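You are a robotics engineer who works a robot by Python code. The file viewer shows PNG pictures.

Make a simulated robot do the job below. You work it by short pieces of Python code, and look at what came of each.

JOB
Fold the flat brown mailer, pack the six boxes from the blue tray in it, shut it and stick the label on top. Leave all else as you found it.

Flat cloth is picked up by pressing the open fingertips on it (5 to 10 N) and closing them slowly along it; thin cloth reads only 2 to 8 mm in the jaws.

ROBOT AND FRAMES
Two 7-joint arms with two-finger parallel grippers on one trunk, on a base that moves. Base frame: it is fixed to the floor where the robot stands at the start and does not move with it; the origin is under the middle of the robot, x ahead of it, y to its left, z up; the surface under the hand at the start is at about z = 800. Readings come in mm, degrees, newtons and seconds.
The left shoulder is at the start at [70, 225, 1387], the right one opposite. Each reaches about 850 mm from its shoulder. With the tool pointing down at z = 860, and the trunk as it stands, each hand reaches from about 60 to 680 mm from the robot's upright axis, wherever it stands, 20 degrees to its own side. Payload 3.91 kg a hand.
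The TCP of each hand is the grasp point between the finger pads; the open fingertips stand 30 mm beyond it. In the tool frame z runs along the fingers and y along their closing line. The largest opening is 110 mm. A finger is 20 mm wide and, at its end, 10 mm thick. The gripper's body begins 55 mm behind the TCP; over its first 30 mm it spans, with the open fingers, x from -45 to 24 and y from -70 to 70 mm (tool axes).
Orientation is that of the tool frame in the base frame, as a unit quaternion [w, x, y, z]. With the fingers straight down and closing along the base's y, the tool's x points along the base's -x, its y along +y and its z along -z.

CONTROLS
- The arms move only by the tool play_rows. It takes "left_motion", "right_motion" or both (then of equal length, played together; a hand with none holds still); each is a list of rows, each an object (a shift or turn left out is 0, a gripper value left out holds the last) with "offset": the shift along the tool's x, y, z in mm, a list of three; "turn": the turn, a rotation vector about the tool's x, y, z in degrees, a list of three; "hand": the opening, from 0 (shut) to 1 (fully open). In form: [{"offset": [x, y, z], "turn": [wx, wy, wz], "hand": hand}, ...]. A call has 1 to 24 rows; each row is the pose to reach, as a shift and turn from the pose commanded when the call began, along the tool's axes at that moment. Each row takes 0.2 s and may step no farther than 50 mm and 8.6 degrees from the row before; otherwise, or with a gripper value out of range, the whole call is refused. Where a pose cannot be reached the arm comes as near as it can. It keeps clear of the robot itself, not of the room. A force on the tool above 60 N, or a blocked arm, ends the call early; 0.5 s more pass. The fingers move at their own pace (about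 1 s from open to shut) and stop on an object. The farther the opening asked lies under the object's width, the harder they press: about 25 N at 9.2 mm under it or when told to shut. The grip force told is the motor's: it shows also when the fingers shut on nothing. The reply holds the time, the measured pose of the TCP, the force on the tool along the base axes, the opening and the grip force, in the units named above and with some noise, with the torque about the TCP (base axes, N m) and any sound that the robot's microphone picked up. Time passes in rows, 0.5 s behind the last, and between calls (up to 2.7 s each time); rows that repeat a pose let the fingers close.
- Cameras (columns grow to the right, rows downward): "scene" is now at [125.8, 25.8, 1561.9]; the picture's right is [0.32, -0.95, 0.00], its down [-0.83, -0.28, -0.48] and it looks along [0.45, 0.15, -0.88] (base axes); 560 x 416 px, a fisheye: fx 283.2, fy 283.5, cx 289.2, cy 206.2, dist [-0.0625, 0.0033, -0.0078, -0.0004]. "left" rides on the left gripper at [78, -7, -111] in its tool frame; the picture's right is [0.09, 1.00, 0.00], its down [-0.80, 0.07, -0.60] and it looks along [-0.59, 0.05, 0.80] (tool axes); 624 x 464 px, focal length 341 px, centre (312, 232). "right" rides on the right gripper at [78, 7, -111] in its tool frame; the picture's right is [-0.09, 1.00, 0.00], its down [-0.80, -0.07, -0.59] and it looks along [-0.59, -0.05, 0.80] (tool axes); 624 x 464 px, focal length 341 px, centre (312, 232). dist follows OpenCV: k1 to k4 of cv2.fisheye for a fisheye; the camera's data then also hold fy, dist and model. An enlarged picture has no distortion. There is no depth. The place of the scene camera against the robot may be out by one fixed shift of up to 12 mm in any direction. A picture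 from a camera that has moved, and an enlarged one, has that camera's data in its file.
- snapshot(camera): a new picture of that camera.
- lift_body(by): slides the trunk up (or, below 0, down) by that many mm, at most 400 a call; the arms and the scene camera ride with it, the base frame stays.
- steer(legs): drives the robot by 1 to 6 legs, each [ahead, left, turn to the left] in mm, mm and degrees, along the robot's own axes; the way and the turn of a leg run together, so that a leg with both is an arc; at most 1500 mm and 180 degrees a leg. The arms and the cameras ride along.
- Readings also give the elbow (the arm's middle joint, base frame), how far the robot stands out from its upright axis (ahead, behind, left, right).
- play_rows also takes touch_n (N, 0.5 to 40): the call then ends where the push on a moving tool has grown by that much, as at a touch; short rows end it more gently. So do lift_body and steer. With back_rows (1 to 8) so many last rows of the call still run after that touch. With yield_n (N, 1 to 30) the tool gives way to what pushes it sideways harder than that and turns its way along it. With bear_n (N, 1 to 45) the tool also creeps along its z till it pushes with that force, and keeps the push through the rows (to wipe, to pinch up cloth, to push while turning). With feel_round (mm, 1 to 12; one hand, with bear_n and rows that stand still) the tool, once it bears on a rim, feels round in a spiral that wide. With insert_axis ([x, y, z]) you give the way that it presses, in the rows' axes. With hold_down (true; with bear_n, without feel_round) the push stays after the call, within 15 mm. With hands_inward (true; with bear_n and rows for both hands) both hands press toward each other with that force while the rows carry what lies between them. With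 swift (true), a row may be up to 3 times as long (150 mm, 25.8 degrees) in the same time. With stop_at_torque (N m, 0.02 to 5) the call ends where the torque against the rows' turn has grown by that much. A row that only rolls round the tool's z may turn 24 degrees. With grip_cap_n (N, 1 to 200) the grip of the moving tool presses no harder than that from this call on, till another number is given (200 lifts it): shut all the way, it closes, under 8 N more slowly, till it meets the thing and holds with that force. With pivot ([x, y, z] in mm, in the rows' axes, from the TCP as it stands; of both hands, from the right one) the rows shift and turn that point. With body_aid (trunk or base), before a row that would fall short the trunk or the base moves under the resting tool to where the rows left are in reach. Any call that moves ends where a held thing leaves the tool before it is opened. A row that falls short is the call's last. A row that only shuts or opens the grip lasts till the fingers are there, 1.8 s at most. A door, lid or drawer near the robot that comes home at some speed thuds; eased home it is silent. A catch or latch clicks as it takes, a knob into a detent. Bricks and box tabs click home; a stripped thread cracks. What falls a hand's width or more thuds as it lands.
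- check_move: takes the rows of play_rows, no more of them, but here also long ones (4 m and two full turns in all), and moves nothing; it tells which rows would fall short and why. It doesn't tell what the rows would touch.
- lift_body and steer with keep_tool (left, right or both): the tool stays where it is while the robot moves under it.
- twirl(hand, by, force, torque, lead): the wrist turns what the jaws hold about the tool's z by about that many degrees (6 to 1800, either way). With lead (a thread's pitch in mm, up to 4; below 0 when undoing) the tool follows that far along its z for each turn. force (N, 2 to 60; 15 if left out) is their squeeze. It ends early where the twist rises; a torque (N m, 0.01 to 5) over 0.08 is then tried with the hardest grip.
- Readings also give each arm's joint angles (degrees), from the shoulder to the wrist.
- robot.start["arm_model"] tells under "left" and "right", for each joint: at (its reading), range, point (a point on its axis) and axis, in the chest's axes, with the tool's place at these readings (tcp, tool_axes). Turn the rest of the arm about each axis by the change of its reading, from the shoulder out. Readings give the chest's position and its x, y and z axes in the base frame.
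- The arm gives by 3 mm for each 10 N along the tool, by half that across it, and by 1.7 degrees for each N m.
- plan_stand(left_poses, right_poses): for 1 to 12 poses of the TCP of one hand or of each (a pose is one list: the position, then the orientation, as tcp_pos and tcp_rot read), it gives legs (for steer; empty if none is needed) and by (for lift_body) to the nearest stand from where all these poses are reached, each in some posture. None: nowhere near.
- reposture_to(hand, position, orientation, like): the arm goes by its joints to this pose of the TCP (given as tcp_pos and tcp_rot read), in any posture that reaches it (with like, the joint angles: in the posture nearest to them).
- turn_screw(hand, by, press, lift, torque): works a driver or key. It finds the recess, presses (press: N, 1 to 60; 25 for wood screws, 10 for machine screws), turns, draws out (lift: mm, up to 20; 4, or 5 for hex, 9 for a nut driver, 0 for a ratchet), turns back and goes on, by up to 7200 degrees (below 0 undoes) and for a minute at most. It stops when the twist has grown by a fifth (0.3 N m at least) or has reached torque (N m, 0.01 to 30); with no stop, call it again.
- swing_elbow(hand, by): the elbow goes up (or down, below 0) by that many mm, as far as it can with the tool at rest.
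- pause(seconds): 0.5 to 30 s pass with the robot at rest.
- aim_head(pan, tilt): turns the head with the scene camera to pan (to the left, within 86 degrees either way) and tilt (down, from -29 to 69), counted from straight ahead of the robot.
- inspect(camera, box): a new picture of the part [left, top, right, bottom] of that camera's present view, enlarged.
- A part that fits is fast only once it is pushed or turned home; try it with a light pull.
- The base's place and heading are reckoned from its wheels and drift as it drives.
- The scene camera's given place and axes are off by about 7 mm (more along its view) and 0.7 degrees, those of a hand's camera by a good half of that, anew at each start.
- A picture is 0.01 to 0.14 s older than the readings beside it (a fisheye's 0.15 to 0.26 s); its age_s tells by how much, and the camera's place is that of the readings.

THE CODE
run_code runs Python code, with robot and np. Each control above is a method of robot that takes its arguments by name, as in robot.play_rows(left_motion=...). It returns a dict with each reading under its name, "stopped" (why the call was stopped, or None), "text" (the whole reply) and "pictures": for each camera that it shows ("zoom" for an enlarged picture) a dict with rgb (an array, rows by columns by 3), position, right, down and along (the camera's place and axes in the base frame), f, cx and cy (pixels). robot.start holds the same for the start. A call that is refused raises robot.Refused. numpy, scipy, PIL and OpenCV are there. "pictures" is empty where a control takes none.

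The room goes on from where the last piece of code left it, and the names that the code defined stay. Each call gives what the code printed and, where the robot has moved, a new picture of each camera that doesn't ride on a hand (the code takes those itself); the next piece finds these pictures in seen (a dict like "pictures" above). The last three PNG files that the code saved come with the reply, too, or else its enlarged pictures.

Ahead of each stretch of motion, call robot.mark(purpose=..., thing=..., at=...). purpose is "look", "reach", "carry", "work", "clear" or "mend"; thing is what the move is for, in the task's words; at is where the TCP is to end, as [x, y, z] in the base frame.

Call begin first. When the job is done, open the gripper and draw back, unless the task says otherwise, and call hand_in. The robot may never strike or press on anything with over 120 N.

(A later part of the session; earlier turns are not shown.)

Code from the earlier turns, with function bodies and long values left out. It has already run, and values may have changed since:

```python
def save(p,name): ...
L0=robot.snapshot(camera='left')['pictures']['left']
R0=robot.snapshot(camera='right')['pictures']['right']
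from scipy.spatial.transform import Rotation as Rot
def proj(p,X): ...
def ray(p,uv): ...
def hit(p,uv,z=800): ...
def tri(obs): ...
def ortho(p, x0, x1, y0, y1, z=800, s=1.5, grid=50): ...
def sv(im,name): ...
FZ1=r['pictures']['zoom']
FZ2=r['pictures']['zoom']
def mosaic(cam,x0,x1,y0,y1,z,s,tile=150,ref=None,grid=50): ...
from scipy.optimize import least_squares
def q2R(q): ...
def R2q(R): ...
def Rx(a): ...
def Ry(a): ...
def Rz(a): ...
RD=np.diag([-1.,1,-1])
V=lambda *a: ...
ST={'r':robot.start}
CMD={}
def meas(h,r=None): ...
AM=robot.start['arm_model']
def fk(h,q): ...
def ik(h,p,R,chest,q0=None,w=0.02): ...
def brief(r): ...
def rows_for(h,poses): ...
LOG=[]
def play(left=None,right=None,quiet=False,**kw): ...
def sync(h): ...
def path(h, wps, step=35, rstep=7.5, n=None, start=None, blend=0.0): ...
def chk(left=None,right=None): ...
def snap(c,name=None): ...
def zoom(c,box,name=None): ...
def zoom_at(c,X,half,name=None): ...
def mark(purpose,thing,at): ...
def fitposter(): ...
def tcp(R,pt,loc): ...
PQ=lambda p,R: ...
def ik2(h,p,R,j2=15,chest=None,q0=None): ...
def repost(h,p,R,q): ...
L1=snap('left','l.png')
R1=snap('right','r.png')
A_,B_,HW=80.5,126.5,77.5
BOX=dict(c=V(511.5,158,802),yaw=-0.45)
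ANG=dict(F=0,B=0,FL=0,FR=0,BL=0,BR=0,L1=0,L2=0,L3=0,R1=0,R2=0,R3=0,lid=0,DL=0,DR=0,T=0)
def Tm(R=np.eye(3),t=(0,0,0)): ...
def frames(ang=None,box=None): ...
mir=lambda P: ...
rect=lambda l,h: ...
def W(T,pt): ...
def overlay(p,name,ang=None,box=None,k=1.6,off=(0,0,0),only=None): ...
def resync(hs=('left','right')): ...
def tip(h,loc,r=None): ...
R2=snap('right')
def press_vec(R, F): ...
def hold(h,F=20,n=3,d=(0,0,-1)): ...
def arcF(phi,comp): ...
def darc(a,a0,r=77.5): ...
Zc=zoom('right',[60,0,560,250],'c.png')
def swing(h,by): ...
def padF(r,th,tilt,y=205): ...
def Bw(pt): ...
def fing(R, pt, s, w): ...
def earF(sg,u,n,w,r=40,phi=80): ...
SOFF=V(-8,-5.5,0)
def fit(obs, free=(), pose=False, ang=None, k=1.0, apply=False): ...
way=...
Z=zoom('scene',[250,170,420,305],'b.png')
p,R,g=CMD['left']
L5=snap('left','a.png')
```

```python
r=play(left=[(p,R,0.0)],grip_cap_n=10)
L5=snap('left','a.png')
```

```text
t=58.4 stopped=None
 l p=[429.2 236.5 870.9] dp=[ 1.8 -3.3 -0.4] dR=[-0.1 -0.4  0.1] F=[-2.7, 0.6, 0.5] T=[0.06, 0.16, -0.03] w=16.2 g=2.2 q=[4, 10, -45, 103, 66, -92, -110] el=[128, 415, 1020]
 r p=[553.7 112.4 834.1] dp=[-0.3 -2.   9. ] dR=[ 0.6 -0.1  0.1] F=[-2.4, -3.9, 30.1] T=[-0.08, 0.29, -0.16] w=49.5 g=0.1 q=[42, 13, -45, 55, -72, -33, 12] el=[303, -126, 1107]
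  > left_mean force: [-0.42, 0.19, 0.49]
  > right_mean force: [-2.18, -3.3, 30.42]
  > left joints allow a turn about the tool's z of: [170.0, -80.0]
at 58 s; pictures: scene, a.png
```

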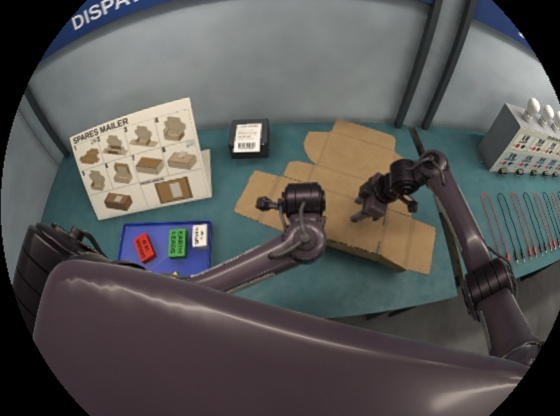

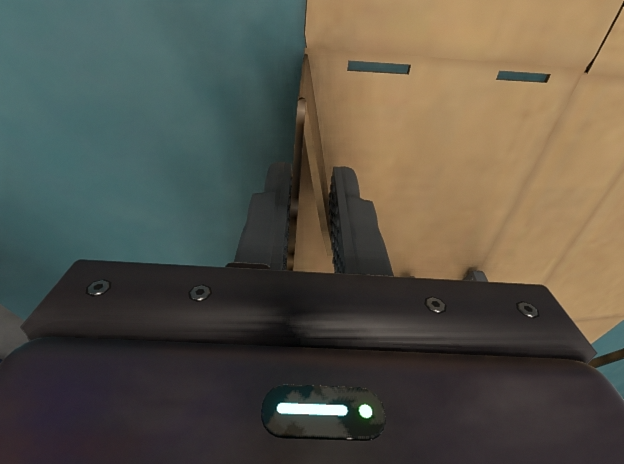

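```python
def sideP(sg,xl,yl,r,th,tilt,w=110,z0=0.0):
    a=np.radians(th); pt=Bw((xl,sg*(yl+r*np.cos(a)),z0+r*np.sin(a)))
    R=Rz(BOX['yaw'])@Rx(-sg*tilt)@RD
    return fing(R,pt,sg,w)
resync(('left',)); p,R,g=CMD['left']; CMD['left'][2]=0.12
up=-R[:,2]
hi=sideP(1,A_+35,124,84,0,3,z0=75); lo=sideP(1,A_+35,124,84,0,3,z0=6)
P=[(p+V(1,0,0),R,0.35),(p+up*14+V(3,2,0),R,0.55),(p+up*36+V(8,6,0),R,0.75)]
P+=path('left',[(p+up*62+V(20,14,0),R,0.9),(hi[0]+V(-30,-5,25),Rz(-8)@hi[1],1.0),hi,lo],start=P[-1],step=30,blend=0.7)
print(len(P)); c=chk(left=P)
```

```text
19
left hand would fall short: row 14, 15, 16 (row 14: the arm would meet the robot's body; short by 10.0 mm and 5.0 degrees; another posture of the arm reaches the last pose; with body_aid the robot looks for a place from which the rows are in reach)
at 59 s; pictures: scene
```

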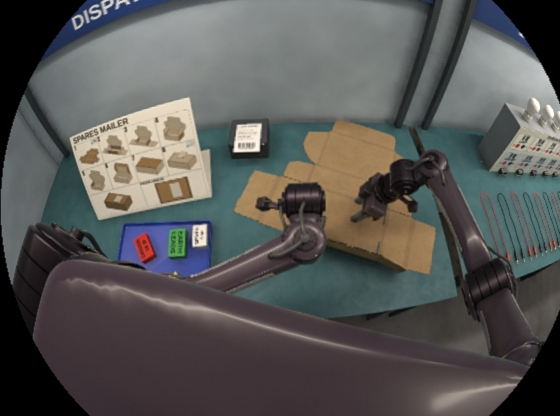

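```python
def simq(h,P,q0=None,show=True):
    q=np.array(q0 if q0 is not None else ST['r'][h+'_joint angles'],float); ch=np.array(ST['r']['chest position'])
    for i,(p,R,g) in enumerate(P):
        q,e,er,pts=ik(h,p,R,ch,q,w=0.01)
        if show: print(i+1,np.round(p),np.round(q),'%.1f'%e,np.round(pts[3]))
    return q
simq('left',P)
for tl in(10,18):
    hi=sideP(1,A_+35,124,88,0,tl*0.6,z0=60)
    P2=P[:3]+path('left',[(p+up*62+V(20,14,0),R,0.9),(hi[0]+V(-35,5,35),Rz(-12)@Rx(-tl)@RD,1.0),hi,lo],start=P[2],step=30,blend=0.7)
    print(tl,len(P2)); c=chk(left=P2)
```

```text
1 [430. 236. 871.] [   4.    9.  -44.  102.   65.  -93. -111.] 0.0 [ 127.  412. 1021.]
2 [430. 239. 885.] [   6.   12.  -47.  104.   65.  -96. -109.] 0.0 [ 137.  427. 1024.]
3 [431. 243. 906.] [   9.   16.  -49.  107.   65. -101. -105.] 0.0 [ 152.  446. 1031.]
4 [440. 250. 927.] [  12.   18.  -49.  109.   63. -105. -103.] 0.0 [ 166.  456. 1037.]
5 [454. 256. 932.] [  15.   17.  -48.  107.   64. -108.  -98.] 0.0 [ 179.  454. 1040.]
6 [468. 261. 932.] [  17.   16.  -47.  103.   66. -109.  -94.] 0.0 [ 190.  448. 1042.]
7 [482. 266. 933.] [  19.   15.  -45.  100.   67. -110.  -90.] 0.0 [ 201.  441. 1045.]
8 [497. 271. 933.] [  21.   13.  -44.   96.   68. -111.  -87.] 0.0 [ 212.  435. 1048.]
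9 [511. 276. 933.] [  23.   12.  -43.   92.   69. -112.  -83.] 0.0 [ 223.  427. 1052.]
10 [526. 281. 933.] [  26.   10.  -41.   87.   70. -113.  -79.] 0.0 [ 234.  420. 1056.]
11 [540. 286. 933.] [  28.    8.  -39.   83.   71. -113.  -75.] 0.0 [ 244.  410. 1061.]
12 [554. 291. 934.] [  30.    7.  -36.   78.   72. -113.  -72.] 0.0 [ 255.  401. 1067.]
13 [569. 296. 934.] [  32.    4.  -34.   73.   73. -112.  -69.] 0.0 [ 267.  391. 1074.]
14 [583. 300. 934.] [  35.    2.  -31.   67.   74. -111.  -66.] 0.0 [ 279.  379. 1082.]
15 [598. 305. 933.] [  38.   -1.  -26.   60.   74. -108.  -63.] 0.0 [ 291.  364. 1093.]
16 [617. 309. 921.] [ 41.  -7. -16.  52.  70. -99. -59.] 0.0 [ 300.  338. 1105.]
17 [631. 312. 898.] [ 43. -11.  -5.  46.  63. -88. -53.] 0.0 [ 305.  320. 1115.]
18 [632. 312. 870.] [ 42. -13.   1.  42.  56. -81. -49.] 0.0 [ 304.  313. 1115.]
19 [632. 312. 840.] [ 43. -14.   7.  38.  50. -75. -45.] 0.0 [ 305.  311. 1117.]
10 19
every row is in reach
18 19
every row is in reach
at 59 s; pictures: scene
```

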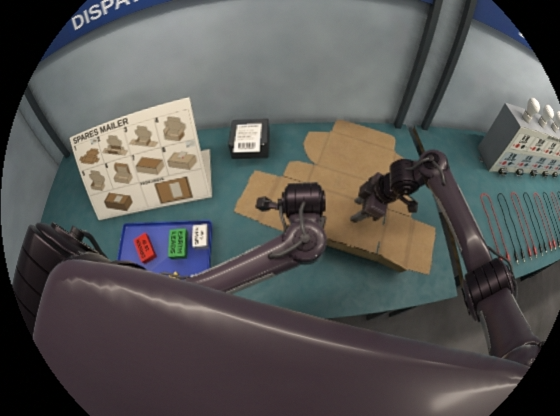

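```python
mark('reach','back left ear of the mailer',lo[0])
r=play(left=P2,grip_cap_n=200)
L5=snap('left'); overlay(L5,'a.png'); Z=zoom('scene',[250,150,420,305]); overlay(Z,'b.png',ang=dict(FL=85),off=SOFF)
print('pad',tip('left',(0,55,30)))
```

```text
t=63.5 stopped=None
 l p=[630.  312.9 841.1] dp=[-1.9  1.   0.8] dR=[-0.2 -0.4  0.2] F=[0.4, 0.8, 0.5] T=[0.0, -0.04, -0.01] w=107.8 g=0.0 q=[41, -14, 6, 40, 53, -76, -48] el=[302, 312, 1113]
 r p=[553.7 112.4 834.1] dp=[-0.3 -2.   9. ] dR=[ 0.6 -0.1  0.1] F=[-2.5, -3.3, 31.4] T=[-0.03, 0.25, -0.2] w=49.5 g=0.1 q=[42, 13, -45, 56, -72, -33, 12] el=[304, -125, 1108]
  > left joints allow a turn about the tool's z of: [320.0, -20.0]
pad [630.9 366.1 808.1]
at 63 s; pictures: scene, a.png, b.png
```

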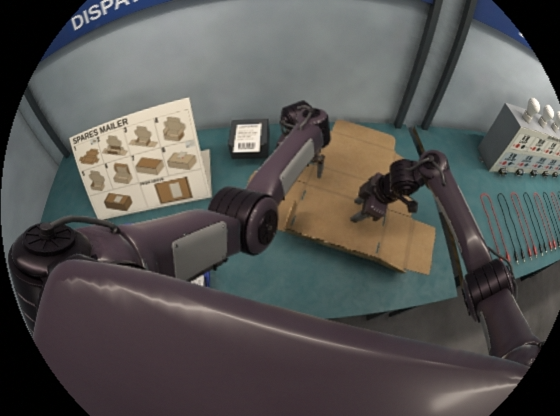

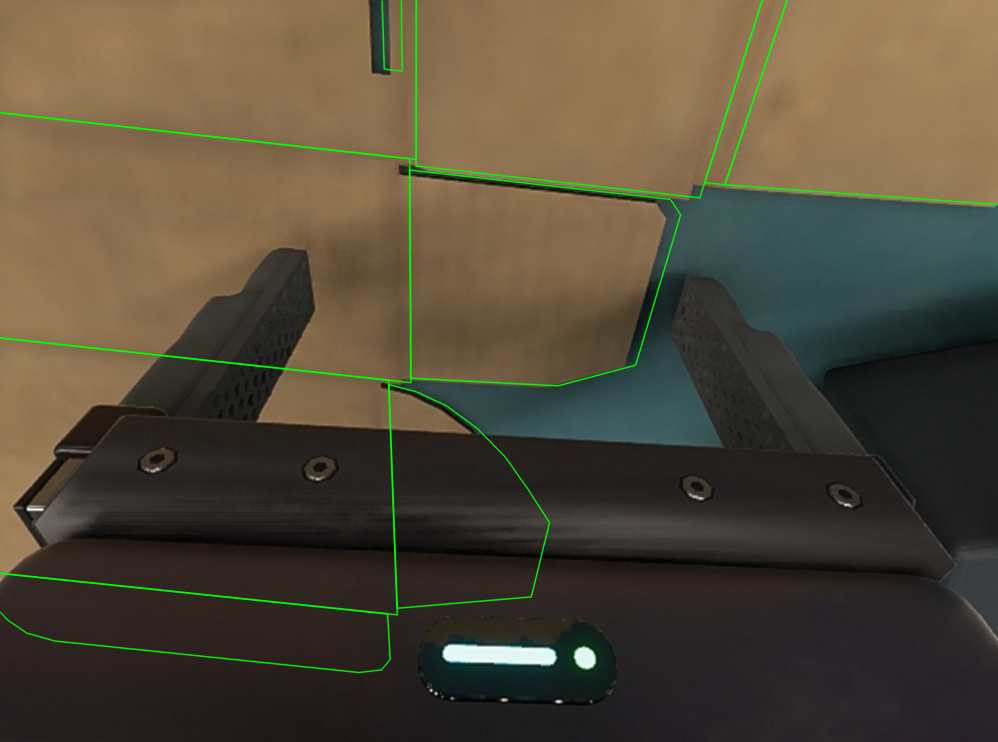

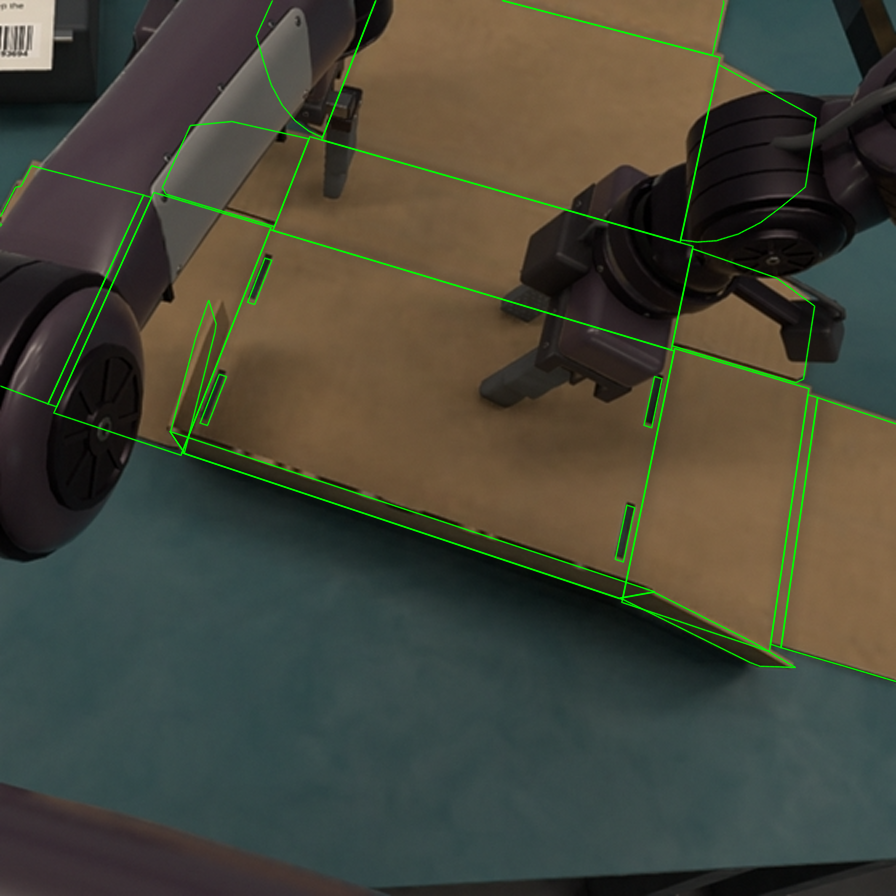

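```python
La=zoom('left',[130,110,330,260],'a.png'); Lb=zoom('left',[330,110,530,260],'b.png')
p,R=meas('left'); w=ST['r']['left_gripper_width']
for s,Zp in((-1,La),(1,Lb)): print(s,[proj(Zp,p+R@V(x,s*w/2,30)) for x in(10,-10)])
p,R=meas('right',robot.start)
for s,Zp in((-1,FZ1),(1,FZ2)): print(s,[proj(Zp,p+R@V(x,s*55,30)) for x in(10,-10)],Zp['f'])
```

```text
-1 [array([205.3, 138.3]), array([219.9, 258.7])]
1 [array([317.3, 199. ]), array([280.3, 311.1])]
-1 [array([380.5,  57.3]), array([441.3, 240.8])] 1756.4
1 [array([149.1,  60.7]), array([122.7, 257.7])] 1756.4
at 63 s; pictures: a.png, b.png
```

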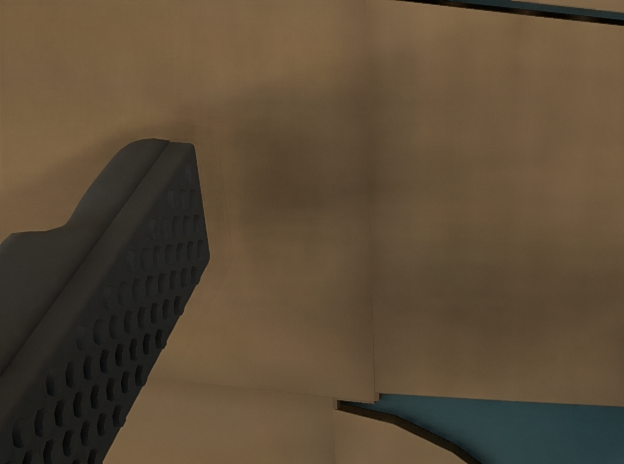

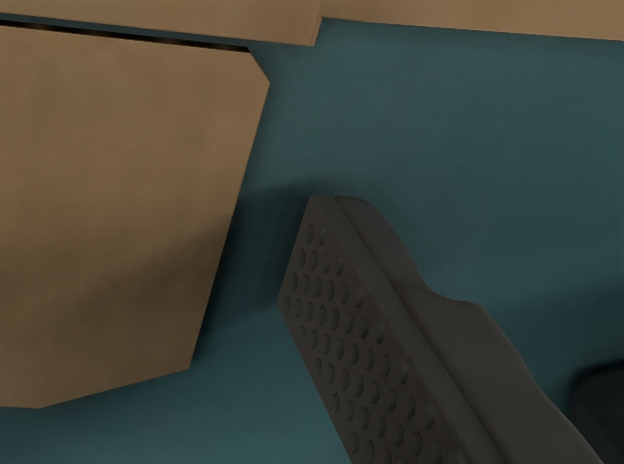

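```python
def rel(pic,h,r):
    p,R=meas(h,r); return R.T@(pic['position']-p), R.T@np.array(pic['along'])*100, R.T@np.array(pic['right'])*100
print(*rel(L0,'left',robot.start)); print(*rel(La,'left',ST['r'])); print(*rel(L1,'left',{'left_tcp_pos':[398,206.1,930.7],'left_tcp_rot':LOG[0]['left_tcp_rot']}))
print(*rel(R0,'right',robot.start)); Rn=snap('right'); print(*rel(Rn,'right',ST['r']))
print(R1['position'],R2['position'],Zc['position'],Rn['position'])
print(ST['r']['text'])
```

```text
[  79.3   -8.6 -111.1] [-59.4   4.9  80.3] [ 8.7 99.6  0.3]
[  76.9   -7.6 -112.7] [-59.1   5.2  80.5] [ 8.9 99.6  0.1]
[  77.    -6.4 -111.2] [-59.2   5.4  80.4] [ 8.9 99.6 -0.1]
[  80.1    6.5 -111.3] [-59.3  -5.2  80.4] [-8.8 99.6 -0.1]
[  76.5    7.4 -111.4] [-59.2  -5.4  80.4] [-8.8 99.6  0.2]
[ 544.1    2.4 1005.4] [543.5   1.2 935. ] [548.1   2.  911.3] [546.3   1.6 911.4]
clock: 63.5
left_tcp_pos: [630.0, 312.9, 841.1]
left_tcp_rot: [0.003, 0.007, 1.0, -0.028]
left_contact_force: [0.4, 0.8, 0.5]
left_torque: [0.0, -0.04, -0.01]
left_gripper_width: 107.8
left_grip_force: 0.0
left_joint angles: [41.4, -14.1, 6.1, 40.5, 52.8, -75.7, -48.3]
left_elbow: [301.7, 312.4, 1112.7]
right_tcp_pos: [553.7, 112.4, 834.1]
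right_tcp_rot: [-0.127, 0.696, -0.695, -0.126]
right_contact_force: [-2.5, -3.3, 31.4]
right_still pressing with: 30
right_torque: [-0.03, 0.25, -0.2]
right_gripper_width: 49.5
right_grip_force: 0.1
right_joint angles: [41.8, 13.4, -44.6, 55.7, -71.6, -33.1, 11.9]
right_elbow: [303.9, -125.1, 1107.7]
left joints allow a turn about the tool's z of: [320.0, -20.0]
trunk travel left (down, up): [-812.0, 128.0]
robot x, y, heading: [25.5, 156.6, -0.1]
stands out: [658.0, 265.0, 291.0, 361.0]
chest position: [26.9, 154.1, 1317.2]
chest axes: [[1.0, 0.0021, -0.0011], [-0.0021, 1.0, 0.0005], [0.0011, -0.0005, 1.0]]
head pan, tilt: [18.7, 61.2]
at 63 s; pictures: none, as the robot has not moved
```

```python
MOUNT={}
for h,sy in(('left',1),('right',-1)):
    al=V(-0.592,0.052*sy,0.804); ri=V(0.088*sy,0.996,0.0); al/=np.linalg.norm(al); ri-=al*(ri@al); ri/=np.linalg.norm(ri)
    MOUNT[h]=dict(t=V(78,-7*sy,-111),right=ri,along=al,down=np.cross(al,ri))
def cal(pic,h,r=None):
    p,R=meas(h,r); m=MOUNT[h]; q=dict(pic); q['position']=p+R@m['t']
    for k in('right','down','along'): q[k]=R@m[k]
    return q
for h,r,ob,w in(('left',ST['r'],((La,-1,(201,201)),(Lb,1,(293.5,248.5))),107.8),('right',robot.start,((FZ1,-1,(375,182.5)),(FZ2,1,(146,185.5))),110)):
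    p,R=meas(h,r); t0=MOUNT[h]['t'].copy()
    def f(x):
        MOUNT[h]['t']=t0+x
        return np.concatenate([0.5*(proj(cal(z,h,r),p+R@V(9.5,s*w/2,30))+proj(cal(z,h,r),p+R@V(-9.5,s*w/2,30)))-uv for z,s,uv in ob]+[x*0.5])
    s=least_squares(f,np.zeros(3)); f(s.x); print(h,s.x,s.fun)
_snap=snap; _zoom=zoom
def snap(c,name=None):
    p=_snap(c,name); return p if c=='scene' else cal(p,c)
def zoom(c,box,name=None):
    p=_zoom(c,box,name); return p if c=='scene' else cal(p,c)
Lb=cal(Lb,'left'); L5=snap('left')
e1,e2=hit(Lb,(270,82),803),hit(Lb,(189,368),803); print(e1,e2,'pad',tip('left',(0,53.9,30)))
fit([(Lb,'BL',(76.5,-7,1.5),(270,82)),(Lb,'BL',(76.5,-59.5,1.5),(189,368)),(Lb,'L1',(78.5,-82.2,1.5),(312,45)),(cal(La,'left'),'B',(HW,124.7,1.5),(376,401)),(L5,'base',(59.5,118.5,1.5),(232.5,45))],pose=True)
```

```text
left [-1.7  0.8 -0.8] [ 0.3 -4.1 -0.3  4.3 -0.8  0.4 -0.4]
right [1.  0.7 6.4] [-0.  -2.6  0.   2.4  0.5  0.3  3.2]
[606.2 356.1 803. ] [657.5 355.3 803. ] pad [630.9 365.  808.1]
{} [514.3 157.6 801.5] yaw -1.18 res mm [ 1.  -0.2  0.4  0.8  0.3  0.3 -0.6  0.8 -1.1 -0.6]
at 63 s; pictures: none, as the robot has not moved
```

```python
BOX['c']=V(514.3,157.8,801.5); BOX['yaw']=-1.15
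def edge_lift(h,sg,gap,L,N,angs):
    resync((h,)); p,R,g=CMD[h]; inw=-sg*(Rz(BOX['yaw'])@V(0,1,0))
    r=play(**{h:[(p+inw*gap*s+V(0,0,dz),R,None) for s,dz in((0.2,-3),(0.45,-4),(0.7,-4),(0.9,-4),(1,-4),(1,-4))]},bear_n=2.5,quiet=True)
    t0=tip(h,(0,sg*r[h+'_gripper_width']/2,30)); print('at edge',t0,r[h+'_contact_force'],r['stopped'])
    CMD[h][0]=p=meas(h)[0]
    P=[]
    for a in angs:
        dx,dz=darc(a,0,L); P.append((p+inw*dx+V(0,0,dz),R,None))
    r=play(**{h:P},bear_n=N,insert_axis=[float(x) for x in R.T@inw])
    t=tip(h,(0,sg*r[h+'_gripper_width']/2,30)); d=t-t0; print('pad',t,'in',d@inw,'up',d[2],'expected in',L-np.sqrt(L*L-d[2]**2))
    return r
mark('work','back left ear of the mailer',meas('left')[0]+V(0,-38,52))
r=edge_lift('left',1,9.5,76.5,7,(0,0,0,1.5,4,8,13,19,26,33,40,46,51))
L5=snap('left','a.png')
```

```text
at edge [632.  357.7 800.5] [-0.8, 1.2, 1.3] None
t=67.9 stopped=None
 l p=[629.3 275.5 891.8] dp=[-1.3 -1.3 -1.1] dR=[ 0.  -0.4  0.2] F=[0.6, -0.3, -0.2] T=[0.0, -0.01, 0.04] w=107.8 g=0.1 q=[42, -15, -5, 45, 64, -85, -51] el=[306, 301, 1119]
 r p=[553.7 112.4 834.1] dp=[-0.3 -2.   9. ] dR=[ 0.6 -0.1  0.1] F=[-1.9, -2.9, 31.4] T=[-0.06, 0.32, -0.17] w=49.5 g=0.1 q=[42, 13, -45, 56, -72, -33, 12] el=[304, -125, 1108]
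  > left joints allow a turn about the tool's z of: [270.0, 0.0]
pad [630.2 327.8 859. ] in 30.01458367239739 up 58.524589481259795 expected in 27.234165732731014
at 68 s; pictures: scene, a.png
```

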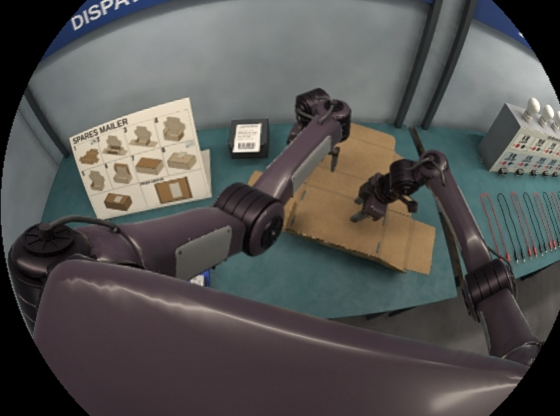

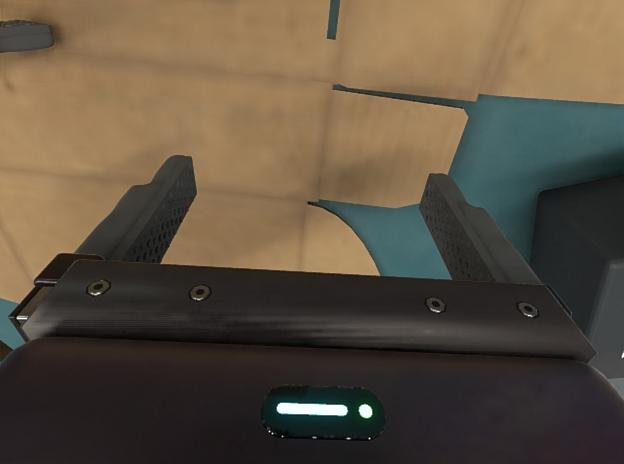

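```python
Lz=zoom('left',[300,60,500,230],'a.png')
a,b=fit([(L5,'BL',(76.5,-7,1.5),(468,116)),(L5,'BL',(72.5,-3,1.5),(463,107)),(L5,'L1',(78.5,-82.2,1.5),(476,110)),(L5,'B',(HW,124.7,1.5),(319,204)),(L5,'base',(59.5,118.5,1.5),(327.5,39))],free=('BL',),pose=True,ang=dict(BL=10))
```

```text
{'BL': np.float64(1.0)} [513.9 160.4 801.5] yaw -2.16 res mm [-0.8  0.2 -0.3  0.8  0.3 -2.  -0.5 -0.4  1.3  1. ]
at 68 s; pictures: a.png
```

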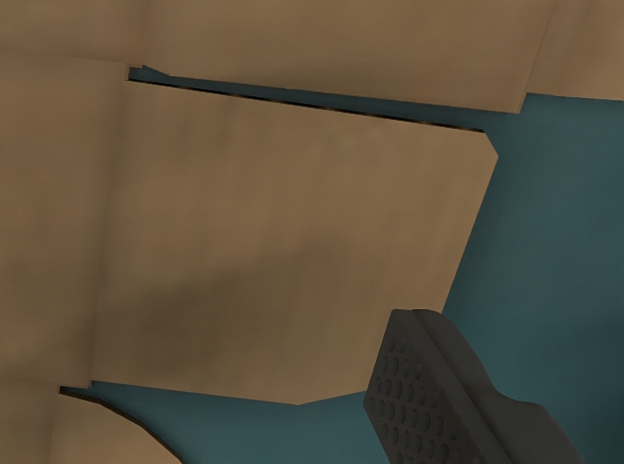

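```python
a,b=fit([(Lz,'BL',(76.5,-7,1.5),(498,156)),(Lz,'BL',(72.5,-3,1.5),(484,131)),(Lz,'BL',(52,-71.8,1.5),(299,405)),(Lz,'BL',(0,-3,1.5),(128,81)),(Lz,'L1',(78.5,-82.2,1.5),(520,113)),(Lz,'B',(HW,124.7,1.5),(91,387))],free=('BL',),pose=True,ang=dict(BL=10))
print('flat ref'); La=cal(La,'left',LOG[-3]); Lb=cal(Lb,'left',LOG[-3])
fit([(Lb,'BL',(76.5,-7,1.5),(270,82)),(Lb,'BL',(72.5,-3,1.5),(250,52)),(Lb,'BL',(52,-71.8,1.5),(40,407)),(Lb,'L1',(78.5,-82.2,1.5),(312,45)),(La,'B',(HW,124.7,1.5),(376,401))],free=('BL',),pose=True)
Z=zoom('scene',[250,150,420,305]); overlay(Z,'b.png',ang=dict(FL=88),off=SOFF)
```

```text
{'BL': np.float64(6.8)} [515.6 157.2 801.5] yaw -1.01 res mm [ 0.5 -0.5  0.7 -0.1  0.4 -0.1 -0.5 -0.3 -0.6  0.7 -0.5  0.5]
flat ref
{'BL': np.float64(-0.5)} [514.6 157.1 801.5] yaw -1.09 res mm [ 0.5 -0.6  0.5 -0.6 -0.1  0.6 -0.1  0.3 -0.9  0.9]
at 68 s; pictures: b.png
```

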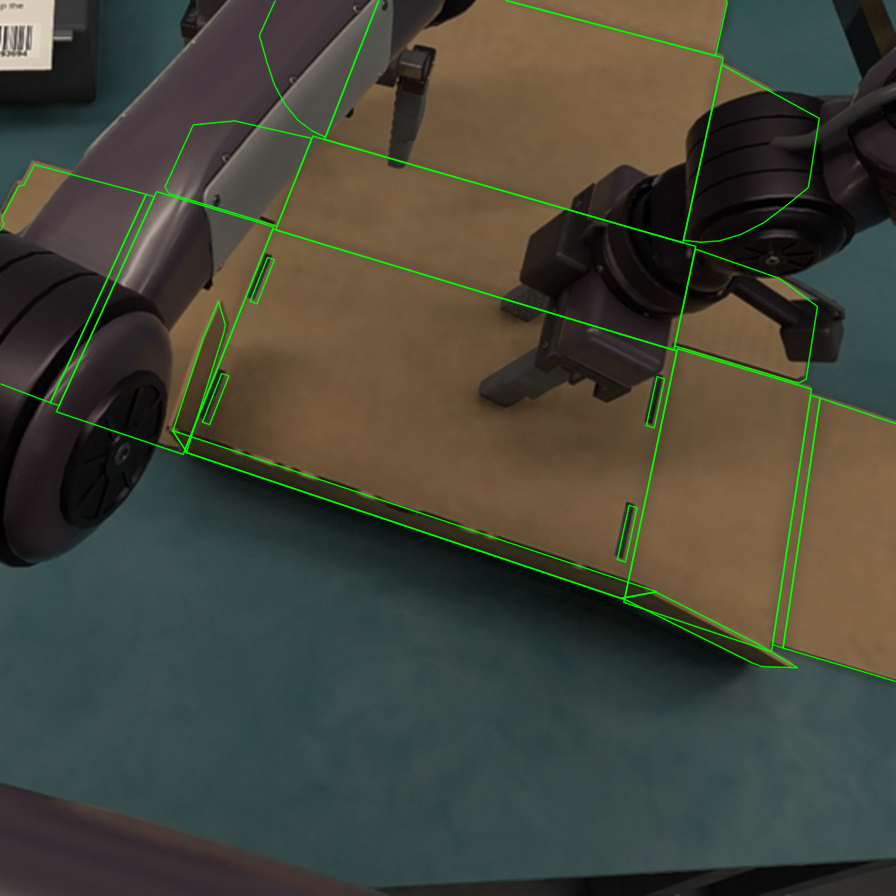

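```python
BOX['c']=V(514.6,157.3,801.5); BOX['yaw']=-1.1
def earB_rows(sg,x=A_+35):
    E=lambda r,th,tilt,w=110: sideP(sg,x,124,r,th,tilt,w)
    pre=[E(84,30,6),E(85,12,8),E(83,1.5,9)]
    push=[E(*a) for a in[(78,1.2,9),(73.5,1.8,9),(72.5,6,11),(72.5,13,14),(72,22,17),(70,33,20),(66,47,22,100),(63,63,22,88),(60,80,22,76),(58,98,22,64),(58,116,20,54),(58,134,18,50),(58,150,15,50),(58,162,12,50),(58,168,10,50),(58,168,10,50)]]
    back=[E(58,152,13,50),E(60,128,15,50),E(66,102,15,60),E(76,85,12,75)]
    return pre,push,back
resync(('left',)); pre,push,back=earB_rows(1)
c=chk(left=pre+push+back); simq('left',pre+push+back)
```

```text
left hand would fall short: row 20 (row 20: the arm would meet the robot's body; short by 4.0 mm and 1.0 degrees; another posture of the arm reaches the last pose; with body_aid the robot looks for a place from which the rows are in reach)
1 [633. 300. 879.] [ 43. -14.   3.  44.  58. -83. -51.] 0.0 [ 306.  307. 1117.]
2 [633. 312. 857.] [ 43. -14.  10.  42.  52. -79. -50.] 0.0 [ 305.  310. 1116.]
3 [633. 312. 842.] [ 43. -14.  13.  39.  48. -77. -49.] 0.0 [ 307.  310. 1118.]
4 [633. 307. 841.] [ 43. -14.  13.  39.  48. -76. -48.] 0.0 [ 307.  308. 1118.]
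5 [633. 303. 842.] [ 43. -15.  13.  39.  48. -76. -48.] 0.0 [ 306.  306. 1119.]
6 [633. 303. 849.] [ 43. -15.  14.  41.  49. -78. -49.] 0.0 [ 306.  307. 1118.]
7 [633. 304. 860.] [ 43. -14.  15.  43.  49. -82. -51.] 0.0 [ 305.  308. 1117.]
8 [633. 302. 873.] [ 42. -14.  15.  46.  50. -85. -53.] 0.0 [ 304.  308. 1116.]
9 [633. 296. 887.] [ 42. -15.  16.  48.  51. -88. -54.] 0.0 [ 304.  307. 1116.]
10 [633. 289. 896.] [ 43. -15.  16.  49.  51. -90. -54.] 0.0 [ 304.  304. 1117.]
11 [632. 278. 902.] [ 42. -16.  14.  50.  52. -91. -53.] 0.0 [ 303.  300. 1118.]
12 [632. 265. 903.] [ 43. -17.  14.  49.  53. -90. -53.] 0.0 [ 302.  294. 1119.]
13 [632. 253. 899.] [ 43. -18.  15.  48.  52. -88. -52.] 0.0 [ 302.  287. 1121.]
14 [632. 239. 891.] [ 43. -20.  14.  46.  52. -85. -50.] 0.0 [ 301.  281. 1124.]
15 [631. 224. 879.] [ 43. -21.  14.  44.  50. -81. -47.] 0.0 [ 301.  274. 1127.]
16 [631. 212. 866.] [ 42. -21.  10.  42.  44. -79. -38.] 0.0 [ 297.  273. 1123.]
17 [631. 206. 854.] [ 43. -21.   8.  38.  42. -76. -34.] 0.0 [ 299.  273. 1125.]
18 [631. 203. 847.] [ 43. -21.   7.  36.  41. -74. -32.] 0.0 [ 301.  272. 1128.]
19 [631. 203. 847.] [ 43. -21.   7.  36.  41. -74. -32.] 0.0 [ 301.  272. 1128.]
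20 [631. 210. 864.] [ 42. -21.   8.  41.  42. -79. -35.] 0.0 [ 296.  274. 1122.]
21 [631. 226. 884.] [ 40. -19.   6.  47.  44. -85. -38.] 0.0 [ 293.  281. 1115.]
22 [632. 244. 903.] [ 40. -17.   3.  51.  46. -90. -39.] 0.0 [ 292.  292. 1110.]
23 [632. 255. 914.] [ 39. -14.  -2.  53.  49. -93. -39.] 0.0 [ 293.  302. 1107.]
at 68 s; pictures: scene
```

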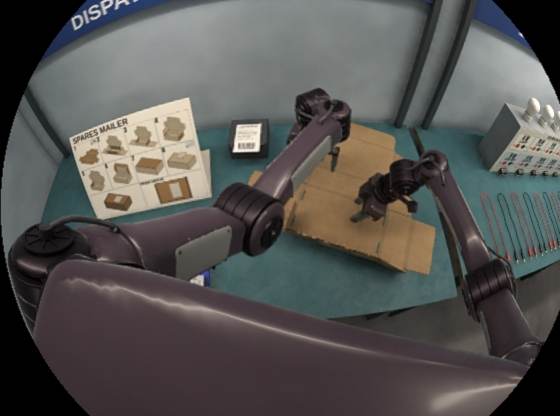

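```python
mark('work','back left ear of the mailer',push[-1][0])
r=play(left=pre,quiet=True); print('pad',tip('left',(0,r['left_gripper_width']/2,30)),r['left_contact_force'],r['left_gripper_width'])
resync(('left',))
r=play(left=push); print('pad',tip('left',(0,r['left_gripper_width']/2,30)))
L5=snap('left','a.png')
```

```text
pad [634.8 361.  803.1] [-0.1, 0.3, -0.2] 107.8
t=75.7 stopped=None
 l p=[632.5 201.1 848. ] dp=[ 1.5 -1.8  0.6] dR=[ 0.1 -0.3 -0. ] F=[0.2, -0.1, 0.3] T=[0.02, -0.02, -0.01] w=50.4 g=0.3 q=[75, -20, 125, 23, 60, 19, -106] el=[368, 293, 1226]
 r p=[553.7 112.4 834.1] dp=[-0.3 -2.   9. ] dR=[ 0.4 -0.1  0.1] F=[-2.3, -2.4, 31.8] T=[-0.01, 0.29, -0.13] w=49.5 g=0.2 q=[42, 13, -45, 56, -72, -33, 12] el=[303, -123, 1104]
  > left joints allow a turn about the tool's z of: [70.0, -290.0]
pad [633.1 220.8 814.1]
at 76 s; pictures: scene, a.png
```

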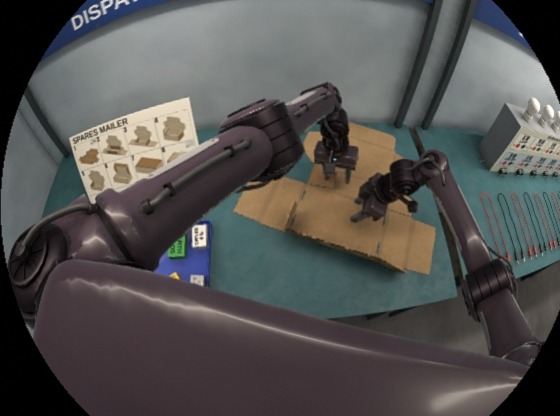

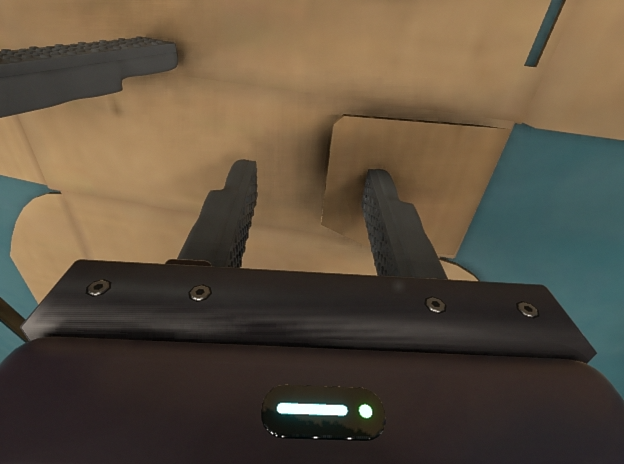

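```python
resync(('left',))
E=lambda r,th,tilt,w=110,x=A_+35: sideP(1,x,124,r,th,tilt,w)
back=[E(58,154,11,50),E(60,132,12,50),E(66,108,12,50),E(80,92,12,50,A_+30),E(105,92,12,50,A_+15),E(130,98,12,50,A_-5),E(150,105,12,50,A_-25)]
c=chk(left=back)
RHL=Rz(BOX['yaw'])@Rx(-6)@Rz(-90)@RD
pHL=tcp(RHL,Bw((-14,42,1.5)),(10,0,30)); print(pHL)
for j2 in(0,5,10,15):
    for q0 in([15,5,-20,95,0,-100,-65],[30,14,-43,75,-70,-50,-10]):
        q,e,er,pts=ik2('left',pHL+V(0,0,140),RHL,j2=j2,q0=q0); q2,e2,_,_=ik('left',pHL,RHL,np.array(ST['r']['chest position']),q)
        print(j2,np.round(q),'%.1f'%e,np.round(pts[3]),'low',np.round(q2),'%.1f'%e2)
```

```text
left hand would fall short: row 1, 2, 3, 4, 5, 6, 7 (row 1: the arm would meet the robot's body; short by 12.0 mm and 1.0 degrees; another posture of the arm reaches the last pose; with body_aid the robot looks for a place from which the rows are in reach)
[501.3 192.8 833.9]
0 [  17.   -4.  -28.   97.   25. -113.  -87.] 0.0 [ 198.  346. 1037.] low [ 10. -10. -20.  80.  21. -90. -91.] 0.0
0 [ 76.  22. -87.  87. -82.  -9.  61.] 0.0 [ 370.  473. 1253.] low [ 66.  17. -96.  71. -65. -13.  49.] 0.0
5 [  17.   -4.  -28.   97.   25. -113.  -87.] 0.0 [ 198.  346. 1037.] low [ 10. -10. -20.  80.  21. -90. -91.] 0.0
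5 [ 76.  22. -87.  87. -82.  -9.  61.] 0.0 [ 370.  473. 1253.] low [ 66.  17. -96.  71. -65. -13.  49.] 0.0
10 [  17.   -4.  -28.   97.   25. -113.  -87.] 0.0 [ 198.  346. 1037.] low [ 10. -10. -20.  80.  21. -90. -91.] 0.0
10 [ 76.  22. -87.  87. -82.  -9.  61.] 0.0 [ 370.  473. 1253.] low [ 66.  17. -96.  71. -65. -13.  49.] 0.0
15 [  17.   -4.  -28.   97.   25. -113.  -87.] 0.0 [ 198.  346. 1037.] low [ 10. -10. -20.  80.  21. -90. -91.] 0.0
15 [ 76.  22. -87.  87. -82.  -9.  61.] 0.0 [ 370.  473. 1253.] low [ 66.  17. -96.  71. -65. -13.  49.] 0.0
at 76 s; pictures: scene
```

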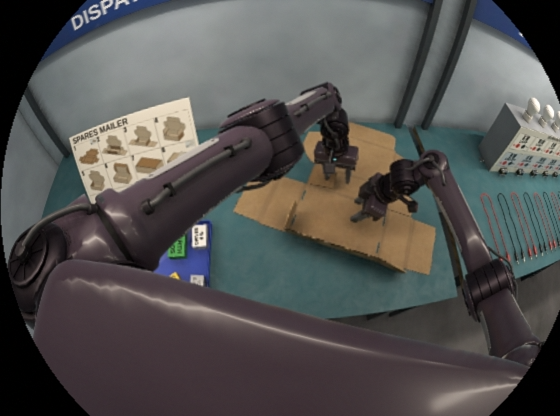

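```python
p,R,g=CMD['left']
def tr(name,wps,**k):
    P=path('left',wps,**k); r=robot.check_move(left_motion=rows_for('left',P)); print(name,len(P),r['text'][:200]); return P
tr('up',[(p+V(0,0,110),None,None)],step=20)
tr('up out',[(p+V(0,60,110),None,None)],step=20)
tr('out',[(p+V(0,100,50),None,None)],step=20)
tr('up fwd',[(p+V(20,40,110),None,None)],step=20)
tr('up out lean',[(p+V(0,60,110),Rx(-15)@R,None)],step=20)
tr('up out unlean',[(p+V(0,60,110),Rx(10)@R,None)],step=20)
tr('up out pitch+',[(p+V(0,60,110),Ry(15)@R,None)],step=20)
tr('up out pitch-',[(p+V(0,60,110),Ry(-15)@R,None)],step=20)
tr('far out',[(p+V(0,140,110),None,None)],step=20)
```

```text
up 6 left hand would fall short: row 2, 3, 4, 5, 6 (row 2: the arm would meet the robot's body; short by 15.0 mm and 1.0 degrees; another posture of the arm reaches the last pose; with body_aid the robot l
up out 7 left hand would fall short: row 2, 3, 4, 5, 6, 7 (row 2: the arm would meet the robot's body; short by 17.0 mm and 1.0 degrees; another posture of the arm reaches the last pose; with body_aid the robo
out 6 every row is in reach
up fwd 6 left hand would fall short: row 2, 3, 4, 5, 6 (row 2: the arm would meet the robot's body; short by 8.0 mm and 1.0 degrees; another posture of the arm reaches the last pose; with body_aid the robot lo
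up out lean 7 every row is in reach
up out unlean 7 left hand would fall short: row 2, 3, 4, 5, 6, 7 (row 2: the arm would meet the robot's body; short by 15.0 mm and 1.0 degrees; another posture of the arm reaches the last pose; with body_aid the robo
up out pitch+ 7 left hand would fall short: row 5, 6, 7 (row 5: joint 3 at its end (1 is at the shoulder); short by 8.0 mm and 1.0 degrees; another posture of the arm reaches the last pose; with body_aid the robot lo
up out pitch- 7 left hand would fall short: row 1, 2, 3, 4, 5, 6, 7 (row 1: the arm would meet the robot's body; short by 17.0 mm and 2.0 degrees; another posture of the arm reaches the last pose; with body_aid the r
far out 9 every row is in reach
at 76 s; pictures: scene
```

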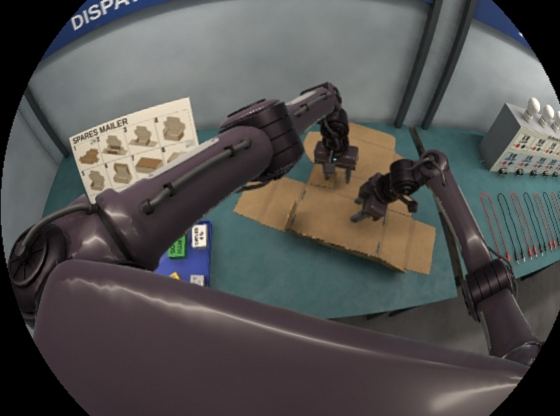

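```python
P=path('left',[(p+V(0,62,112),Rx(-15)@R,None),(p+V(-10,95,150),Rx(-18)@R,None)],step=28,blend=0.5)
c=chk(left=P)
if 'every row' in c['text']:
    mark('clear','back left ear of the mailer',P[-1][0])
    r=play(left=P)
    L5=snap('left'); overlay(L5,'a.png',ang=dict(FL=88,BL=88))
```

```text
every row is in reach
t=78.8 stopped=None
 l p=[622.7 299.1 997.5] dp=[ 0.2  3.  -0.5] dR=[-0.  -0.4  0.3] F=[-0.1, 0.2, 0.0] T=[0.01, 0.02, 0.03] w=50.4 g=0.0 q=[102, -15, 137, 61, 76, 10, -134] el=[386, 316, 1361]
 r p=[553.7 112.4 834.1] dp=[-0.3 -2.   9. ] dR=[ 0.5 -0.   0.2] F=[-3.5, -3.9, 30.9] T=[-0.07, 0.29, -0.13] w=49.5 g=0.1 q=[42, 14, -45, 56, -72, -33, 12] el=[304, -123, 1103]
  > left joints allow a turn about the tool's z of: [40.0, -310.0]
at 79 s; pictures: scene, a.png
```

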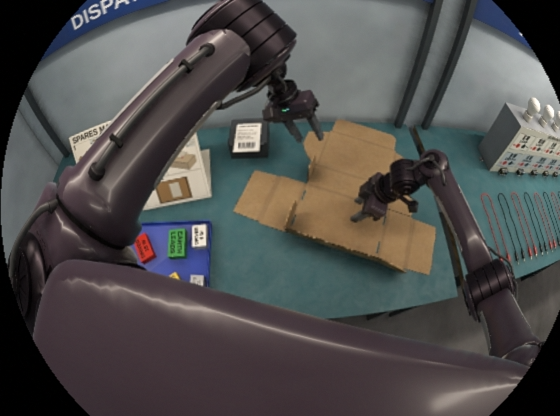

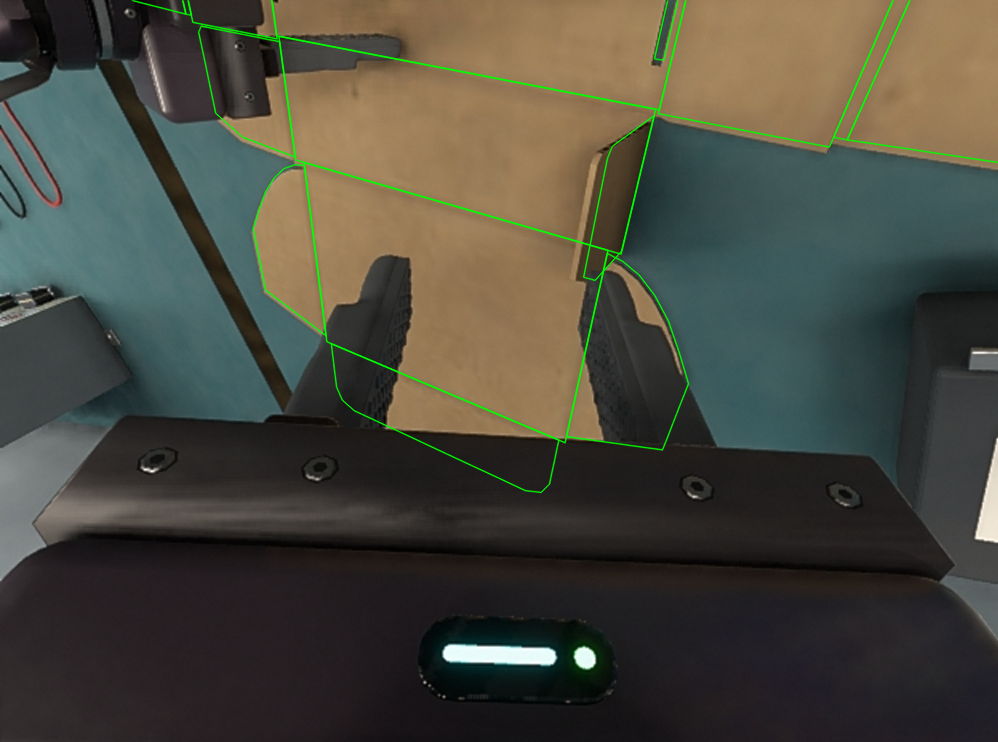

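```python
ch=np.array(ST['r']['chest position']); qa=np.array(ST['r']['left_joint angles'])
def jpath(h,qa,qb,n=9):
    for s in np.linspace(0,1,n):
        p,R,pts=fk(h,qa+(qb-qa)*s); print('  tcp',np.round(p+ch),'z',np.round(R[:,2],2).tolist(),'wrist',np.round(pts[5]+ch),'elbow',np.round(pts[3]+ch))
RHL=Rz(BOX['yaw'])@Rx(-12)@Rz(-90)@RD
pHL=tcp(RHL,Bw((-14,42,1.5)),(10,0,30))
tgt=pHL+V(0,25,115)
QB={}
for nm,q0,j2 in(('B',[60,20,-70,80,-72,-25,30],20),('A',[15,5,-20,95,0,-100,-65],5)):
    q,e,er,pts=ik2('left',tgt,RHL,j2=j2,q0=q0); QB[nm]=q; print(nm,np.round(q),e); jpath('left',qa,q)
```

```text
B [ 64.  30. -73.  88. -82. -15.  51.] 0.004616570406194765
  tcp [ 618.  295. 1000.] z [0.01, -0.47, -0.88] wrist [ 617.  384. 1168.] elbow [ 382.  312. 1361.]
  tcp [ 659.  599. 1032.] z [0.28, 0.2, -0.94] wrist [ 606.  561. 1211.] elbow [ 390.  346. 1345.]
  tcp [ 625.  833. 1227.] z [0.32, 0.8, -0.5] wrist [ 564.  680. 1322.] elbow [ 393.  377. 1330.]
  tcp [ 578.  877. 1508.] z [0.28, 0.93, 0.23] wrist [ 525.  700. 1465.] elbow [ 392.  403. 1314.]
  tcp [ 582.  709. 1726.] z [0.35, 0.49, 0.8] wrist [ 516.  616. 1575.] elbow [ 389.  426. 1296.]
  tcp [ 641.  427. 1749.] z [0.52, -0.23, 0.82] wrist [ 541.  471. 1593.] elbow [ 383.  446. 1275.]
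  tcp [ 689.  189. 1546.] z [0.62, -0.75, 0.25] wrist [ 572.  331. 1499.] elbow [ 373.  466. 1251.]
  tcp [ 649.  115. 1223.] z [0.43, -0.73, -0.53] wrist [ 566.  253. 1324.] elbow [ 359.  487. 1226.]
  tcp [501. 221. 949.] z [-0.0, -0.21, -0.98] wrist [ 502.  261. 1135.] elbow [ 338.  510. 1202.]
A [  17.   -1.  -28.   94.   53. -113. -113.] 0.0018492023396531779
  tcp [ 618.  295. 1000.] z [0.01, -0.47, -0.88] wrist [ 617.  384. 1168.] elbow [ 382.  312. 1361.]
  tcp [616. 446. 952.] z [0.17, -0.26, -0.95] wrist [ 584.  495. 1132.] elbow [ 389.  325. 1313.]
  tcp [605. 580. 957.] z [0.3, -0.0, -0.95] wrist [ 549.  580. 1138.] elbow [ 386.  337. 1265.]
  tcp [ 608.  666. 1006.] z [0.42, 0.21, -0.88] wrist [ 527.  626. 1173.] elbow [ 376.  346. 1219.]
  tcp [ 632.  681. 1066.] z [0.55, 0.29, -0.78] wrist [ 528.  626. 1216.] elbow [ 357.  352. 1174.]
  tcp [ 666.  619. 1102.] z [0.63, 0.22, -0.74] wrist [ 545.  578. 1242.] elbow [ 330.  357. 1131.]
  tcp [ 676.  498. 1086.] z [0.6, 0.04, -0.8] wrist [ 561.  491. 1238.] elbow [ 294.  360. 1093.]
  tcp [ 627.  352. 1025.] z [0.39, -0.14, -0.91] wrist [ 554.  379. 1198.] elbow [ 250.  362. 1060.]
  tcp [501. 221. 949.] z [-0.0, -0.21, -0.98] wrist [ 502.  260. 1135.] elbow [ 199.  365. 1034.]
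at 79 s; pictures: none, as the robot has not moved
```

```python
RT=Ry(-6)@RHL; tgt=pHL+V(0,15,120)
q,e,er,pts=ik2('left',tgt,RT,j2=25,q0=[60,20,-70,80,-72,-25,30]); print(np.round(q),e,pts[3])
mark('reach','base of the mailer',tgt)
try:
    r=repost('left',tgt,RT,q)
except robot.Refused as ex: print('refused',ex)
```

```text
[ 59.  30. -68.  93. -82. -24.  52.] 0.0022451397132098867 [ 329.2  510.6 1184.4]
refused it found no way there; nothing moved
at 79 s; pictures: scene
```

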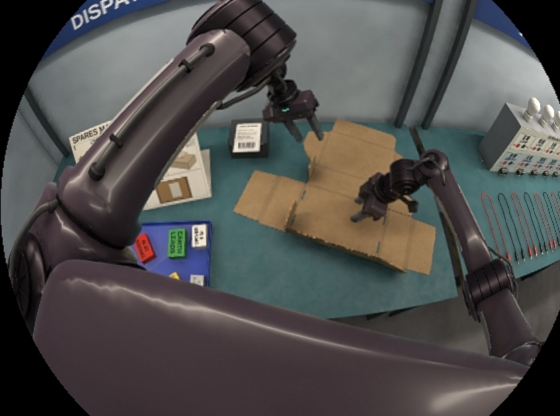

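```python
def res6(h,q,pc,R):
    a,B,_=fk(h,q); return np.r_[a-pc,np.degrees(Rot.from_matrix(R@B.T).as_rotvec())*3]
def jac(h,q,pc,R):
    f0=res6(h,q,pc,R); return np.array([(res6(h,q+np.eye(7)[i]*1e-3,pc,R)-f0)/1e-3 for i in range(7)]).T,f0
def manifold(h,p,R,q0,n=60,ds=12,every=3):
    ch=np.array(ST['r']['chest position']); pc=p-ch; q=np.array(q0,float); d0=None; rg=np.array(AM[h]['range']); out=[]
    for k in range(n):
        for it in range(8):
            J,f=jac(h,q,pc,R); dq=-np.linalg.pinv(J)@f; q=q+dq*min(1,25/max(np.linalg.norm(dq),1e-9))
            if np.linalg.norm(f)<0.05: break
        d=np.linalg.svd(J)[2][-1]
        if d0 is not None and d@d0<0: d=-d
        d0=d; qq=(q+180)%360-180; ok=((qq>rg[:,0])&(qq<rg[:,1])).all(); out.append(qq.copy())
        if k%every==0: print(np.round(qq).astype(int),'ok' if ok else '--',np.round(fk(h,q)[2][3]+ch).astype(int))
        q=q+d*ds
    return out
print('holder lean12'); m=manifold('left',pHL,RHL,[50,20,-60,75,-70,-25,30],n=70,ds=14)
RV=Rz(-90)@RD
print('ears press'); m=manifold('left',V(514,284,905),RV,[50,20,-60,75,-70,-25,30],n=70,ds=14)
```

```text
holder lean12
[ 47  20 -65  70 -73 -29  32] ok [ 310  464 1125]
[ 64  22 -93  74 -61 -11  46] ok [ 349  473 1189]
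[  80   17 -121   78  -45    3   61] ok [ 379  451 1256]
[  93    6 -145   81  -24   13   80] ok [ 393  400 1316]
[ 100   -9 -166   82    0   16  100] -- [ 387  328 1349]
[101 -26 172  81  24  13 120] -- [ 363  251 1347]
[ 93 -41 147  78  45   3 138] -- [ 328  191 1313]
[ 78 -50 117  75  59  -9 152] -- [ 293  160 1265]
[ 59 -53  86  72  69 -22 162] -- [ 263  151 1217]
[ 41 -50  54  69  76 -37 172] -- [ 237  160 1167]
[  27  -40   23   67   81  -56 -177] -- [ 215  190 1115]
[  19  -27   -3   68   80  -77 -159] -- [ 198  241 1069]
[  13  -18  -14   75   58  -87 -131] ok [ 175  281 1043]
[   8  -15  -14   81   28  -89 -104] ok [ 155  299 1032]
[  7 -13  -9  82  -4 -90 -77] ok [ 149  307 1028]
[  9 -12  -3  80 -35 -89 -50] ok [ 162  314 1030]
[ 15  -9  -2  73 -65 -86 -22] ok [ 191  329 1035]
[ 23   0 -15  67 -82 -72   4] ok [ 231  374 1048]
[ 34  12 -40  68 -80 -49  20] ok [ 271  431 1079]
[ 48  20 -68  71 -72 -28  34] ok [ 314  466 1131]
[ 65  22 -96  75 -60 -10  47] ok [ 352  472 1195]
[  82   17 -123   78  -43    4   63] ok [ 381  448 1262]
[  94    5 -147   81  -22   13   82] ok [ 393  394 1320]
[ 101  -10 -168   82    2   16  102] -- [ 386  321 1351]
ears press
[ 54  27 -63  78 -92 -32  44] -- [ 323  497 1162]
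[ 72  30 -92  82 -77 -14  51] ok [ 351  510 1233]
[  90   25 -119   87  -61    2   62] ok [ 372  490 1308]
[ 105   14 -144   90  -40   14   76] ok [ 381  439 1375]
[ 113   -2 -164   93  -14   21   93] -- [ 375  362 1416]
[115 -20 176  93  13  21 111] -- [ 357  278 1418]
[109 -37 154  91  38  15 128] -- [ 331  206 1380]
[ 95 -49 127  87  57   5 141] -- [ 304  164 1323]
[ 76 -53  97  84  71  -7 150] -- [ 281  149 1265]
[ 55 -52  66  81  82 -20 157] -- [ 262  155 1208]
[ 39 -43  36  77  95 -37 162] -- [ 248  183 1148]
[ 32 -28   9  71 110 -59 164] -- [ 249  239 1100]
[ 35 -16  -8  61 133 -79 152] -- [ 274  294 1091]
[ 41 -11 -11  50 161 -87 125] -- [ 300  318 1106]
[  43   -8   -8   48 -172  -89   94] -- [ 309  335 1111]
[  39   -3   -9   56 -145  -84   64] -- [ 299  361 1097]
[  37    7  -21   67 -120  -69   45] -- [ 289  409 1090]
[  45   20  -45   74 -101  -46   42] -- [ 305  470 1123]
[ 60  28 -73  79 -87 -26  46] -- [ 333  505 1185]
[  78   29 -101   84  -72   -8   55] ok [ 359  507 1258]
[  96   22 -128   88  -54    7   66] ok [ 376  477 1332]
[ 108    9 -151   91  -32   17   81] -- [ 381  415 1393]
[ 115   -8 -171   93   -5   21   99] -- [ 370  334 1422]
[114 -26 169  92  21  20 117] -- [ 349  251 1409]
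at 79 s; pictures: none, as the robot has not moved
```

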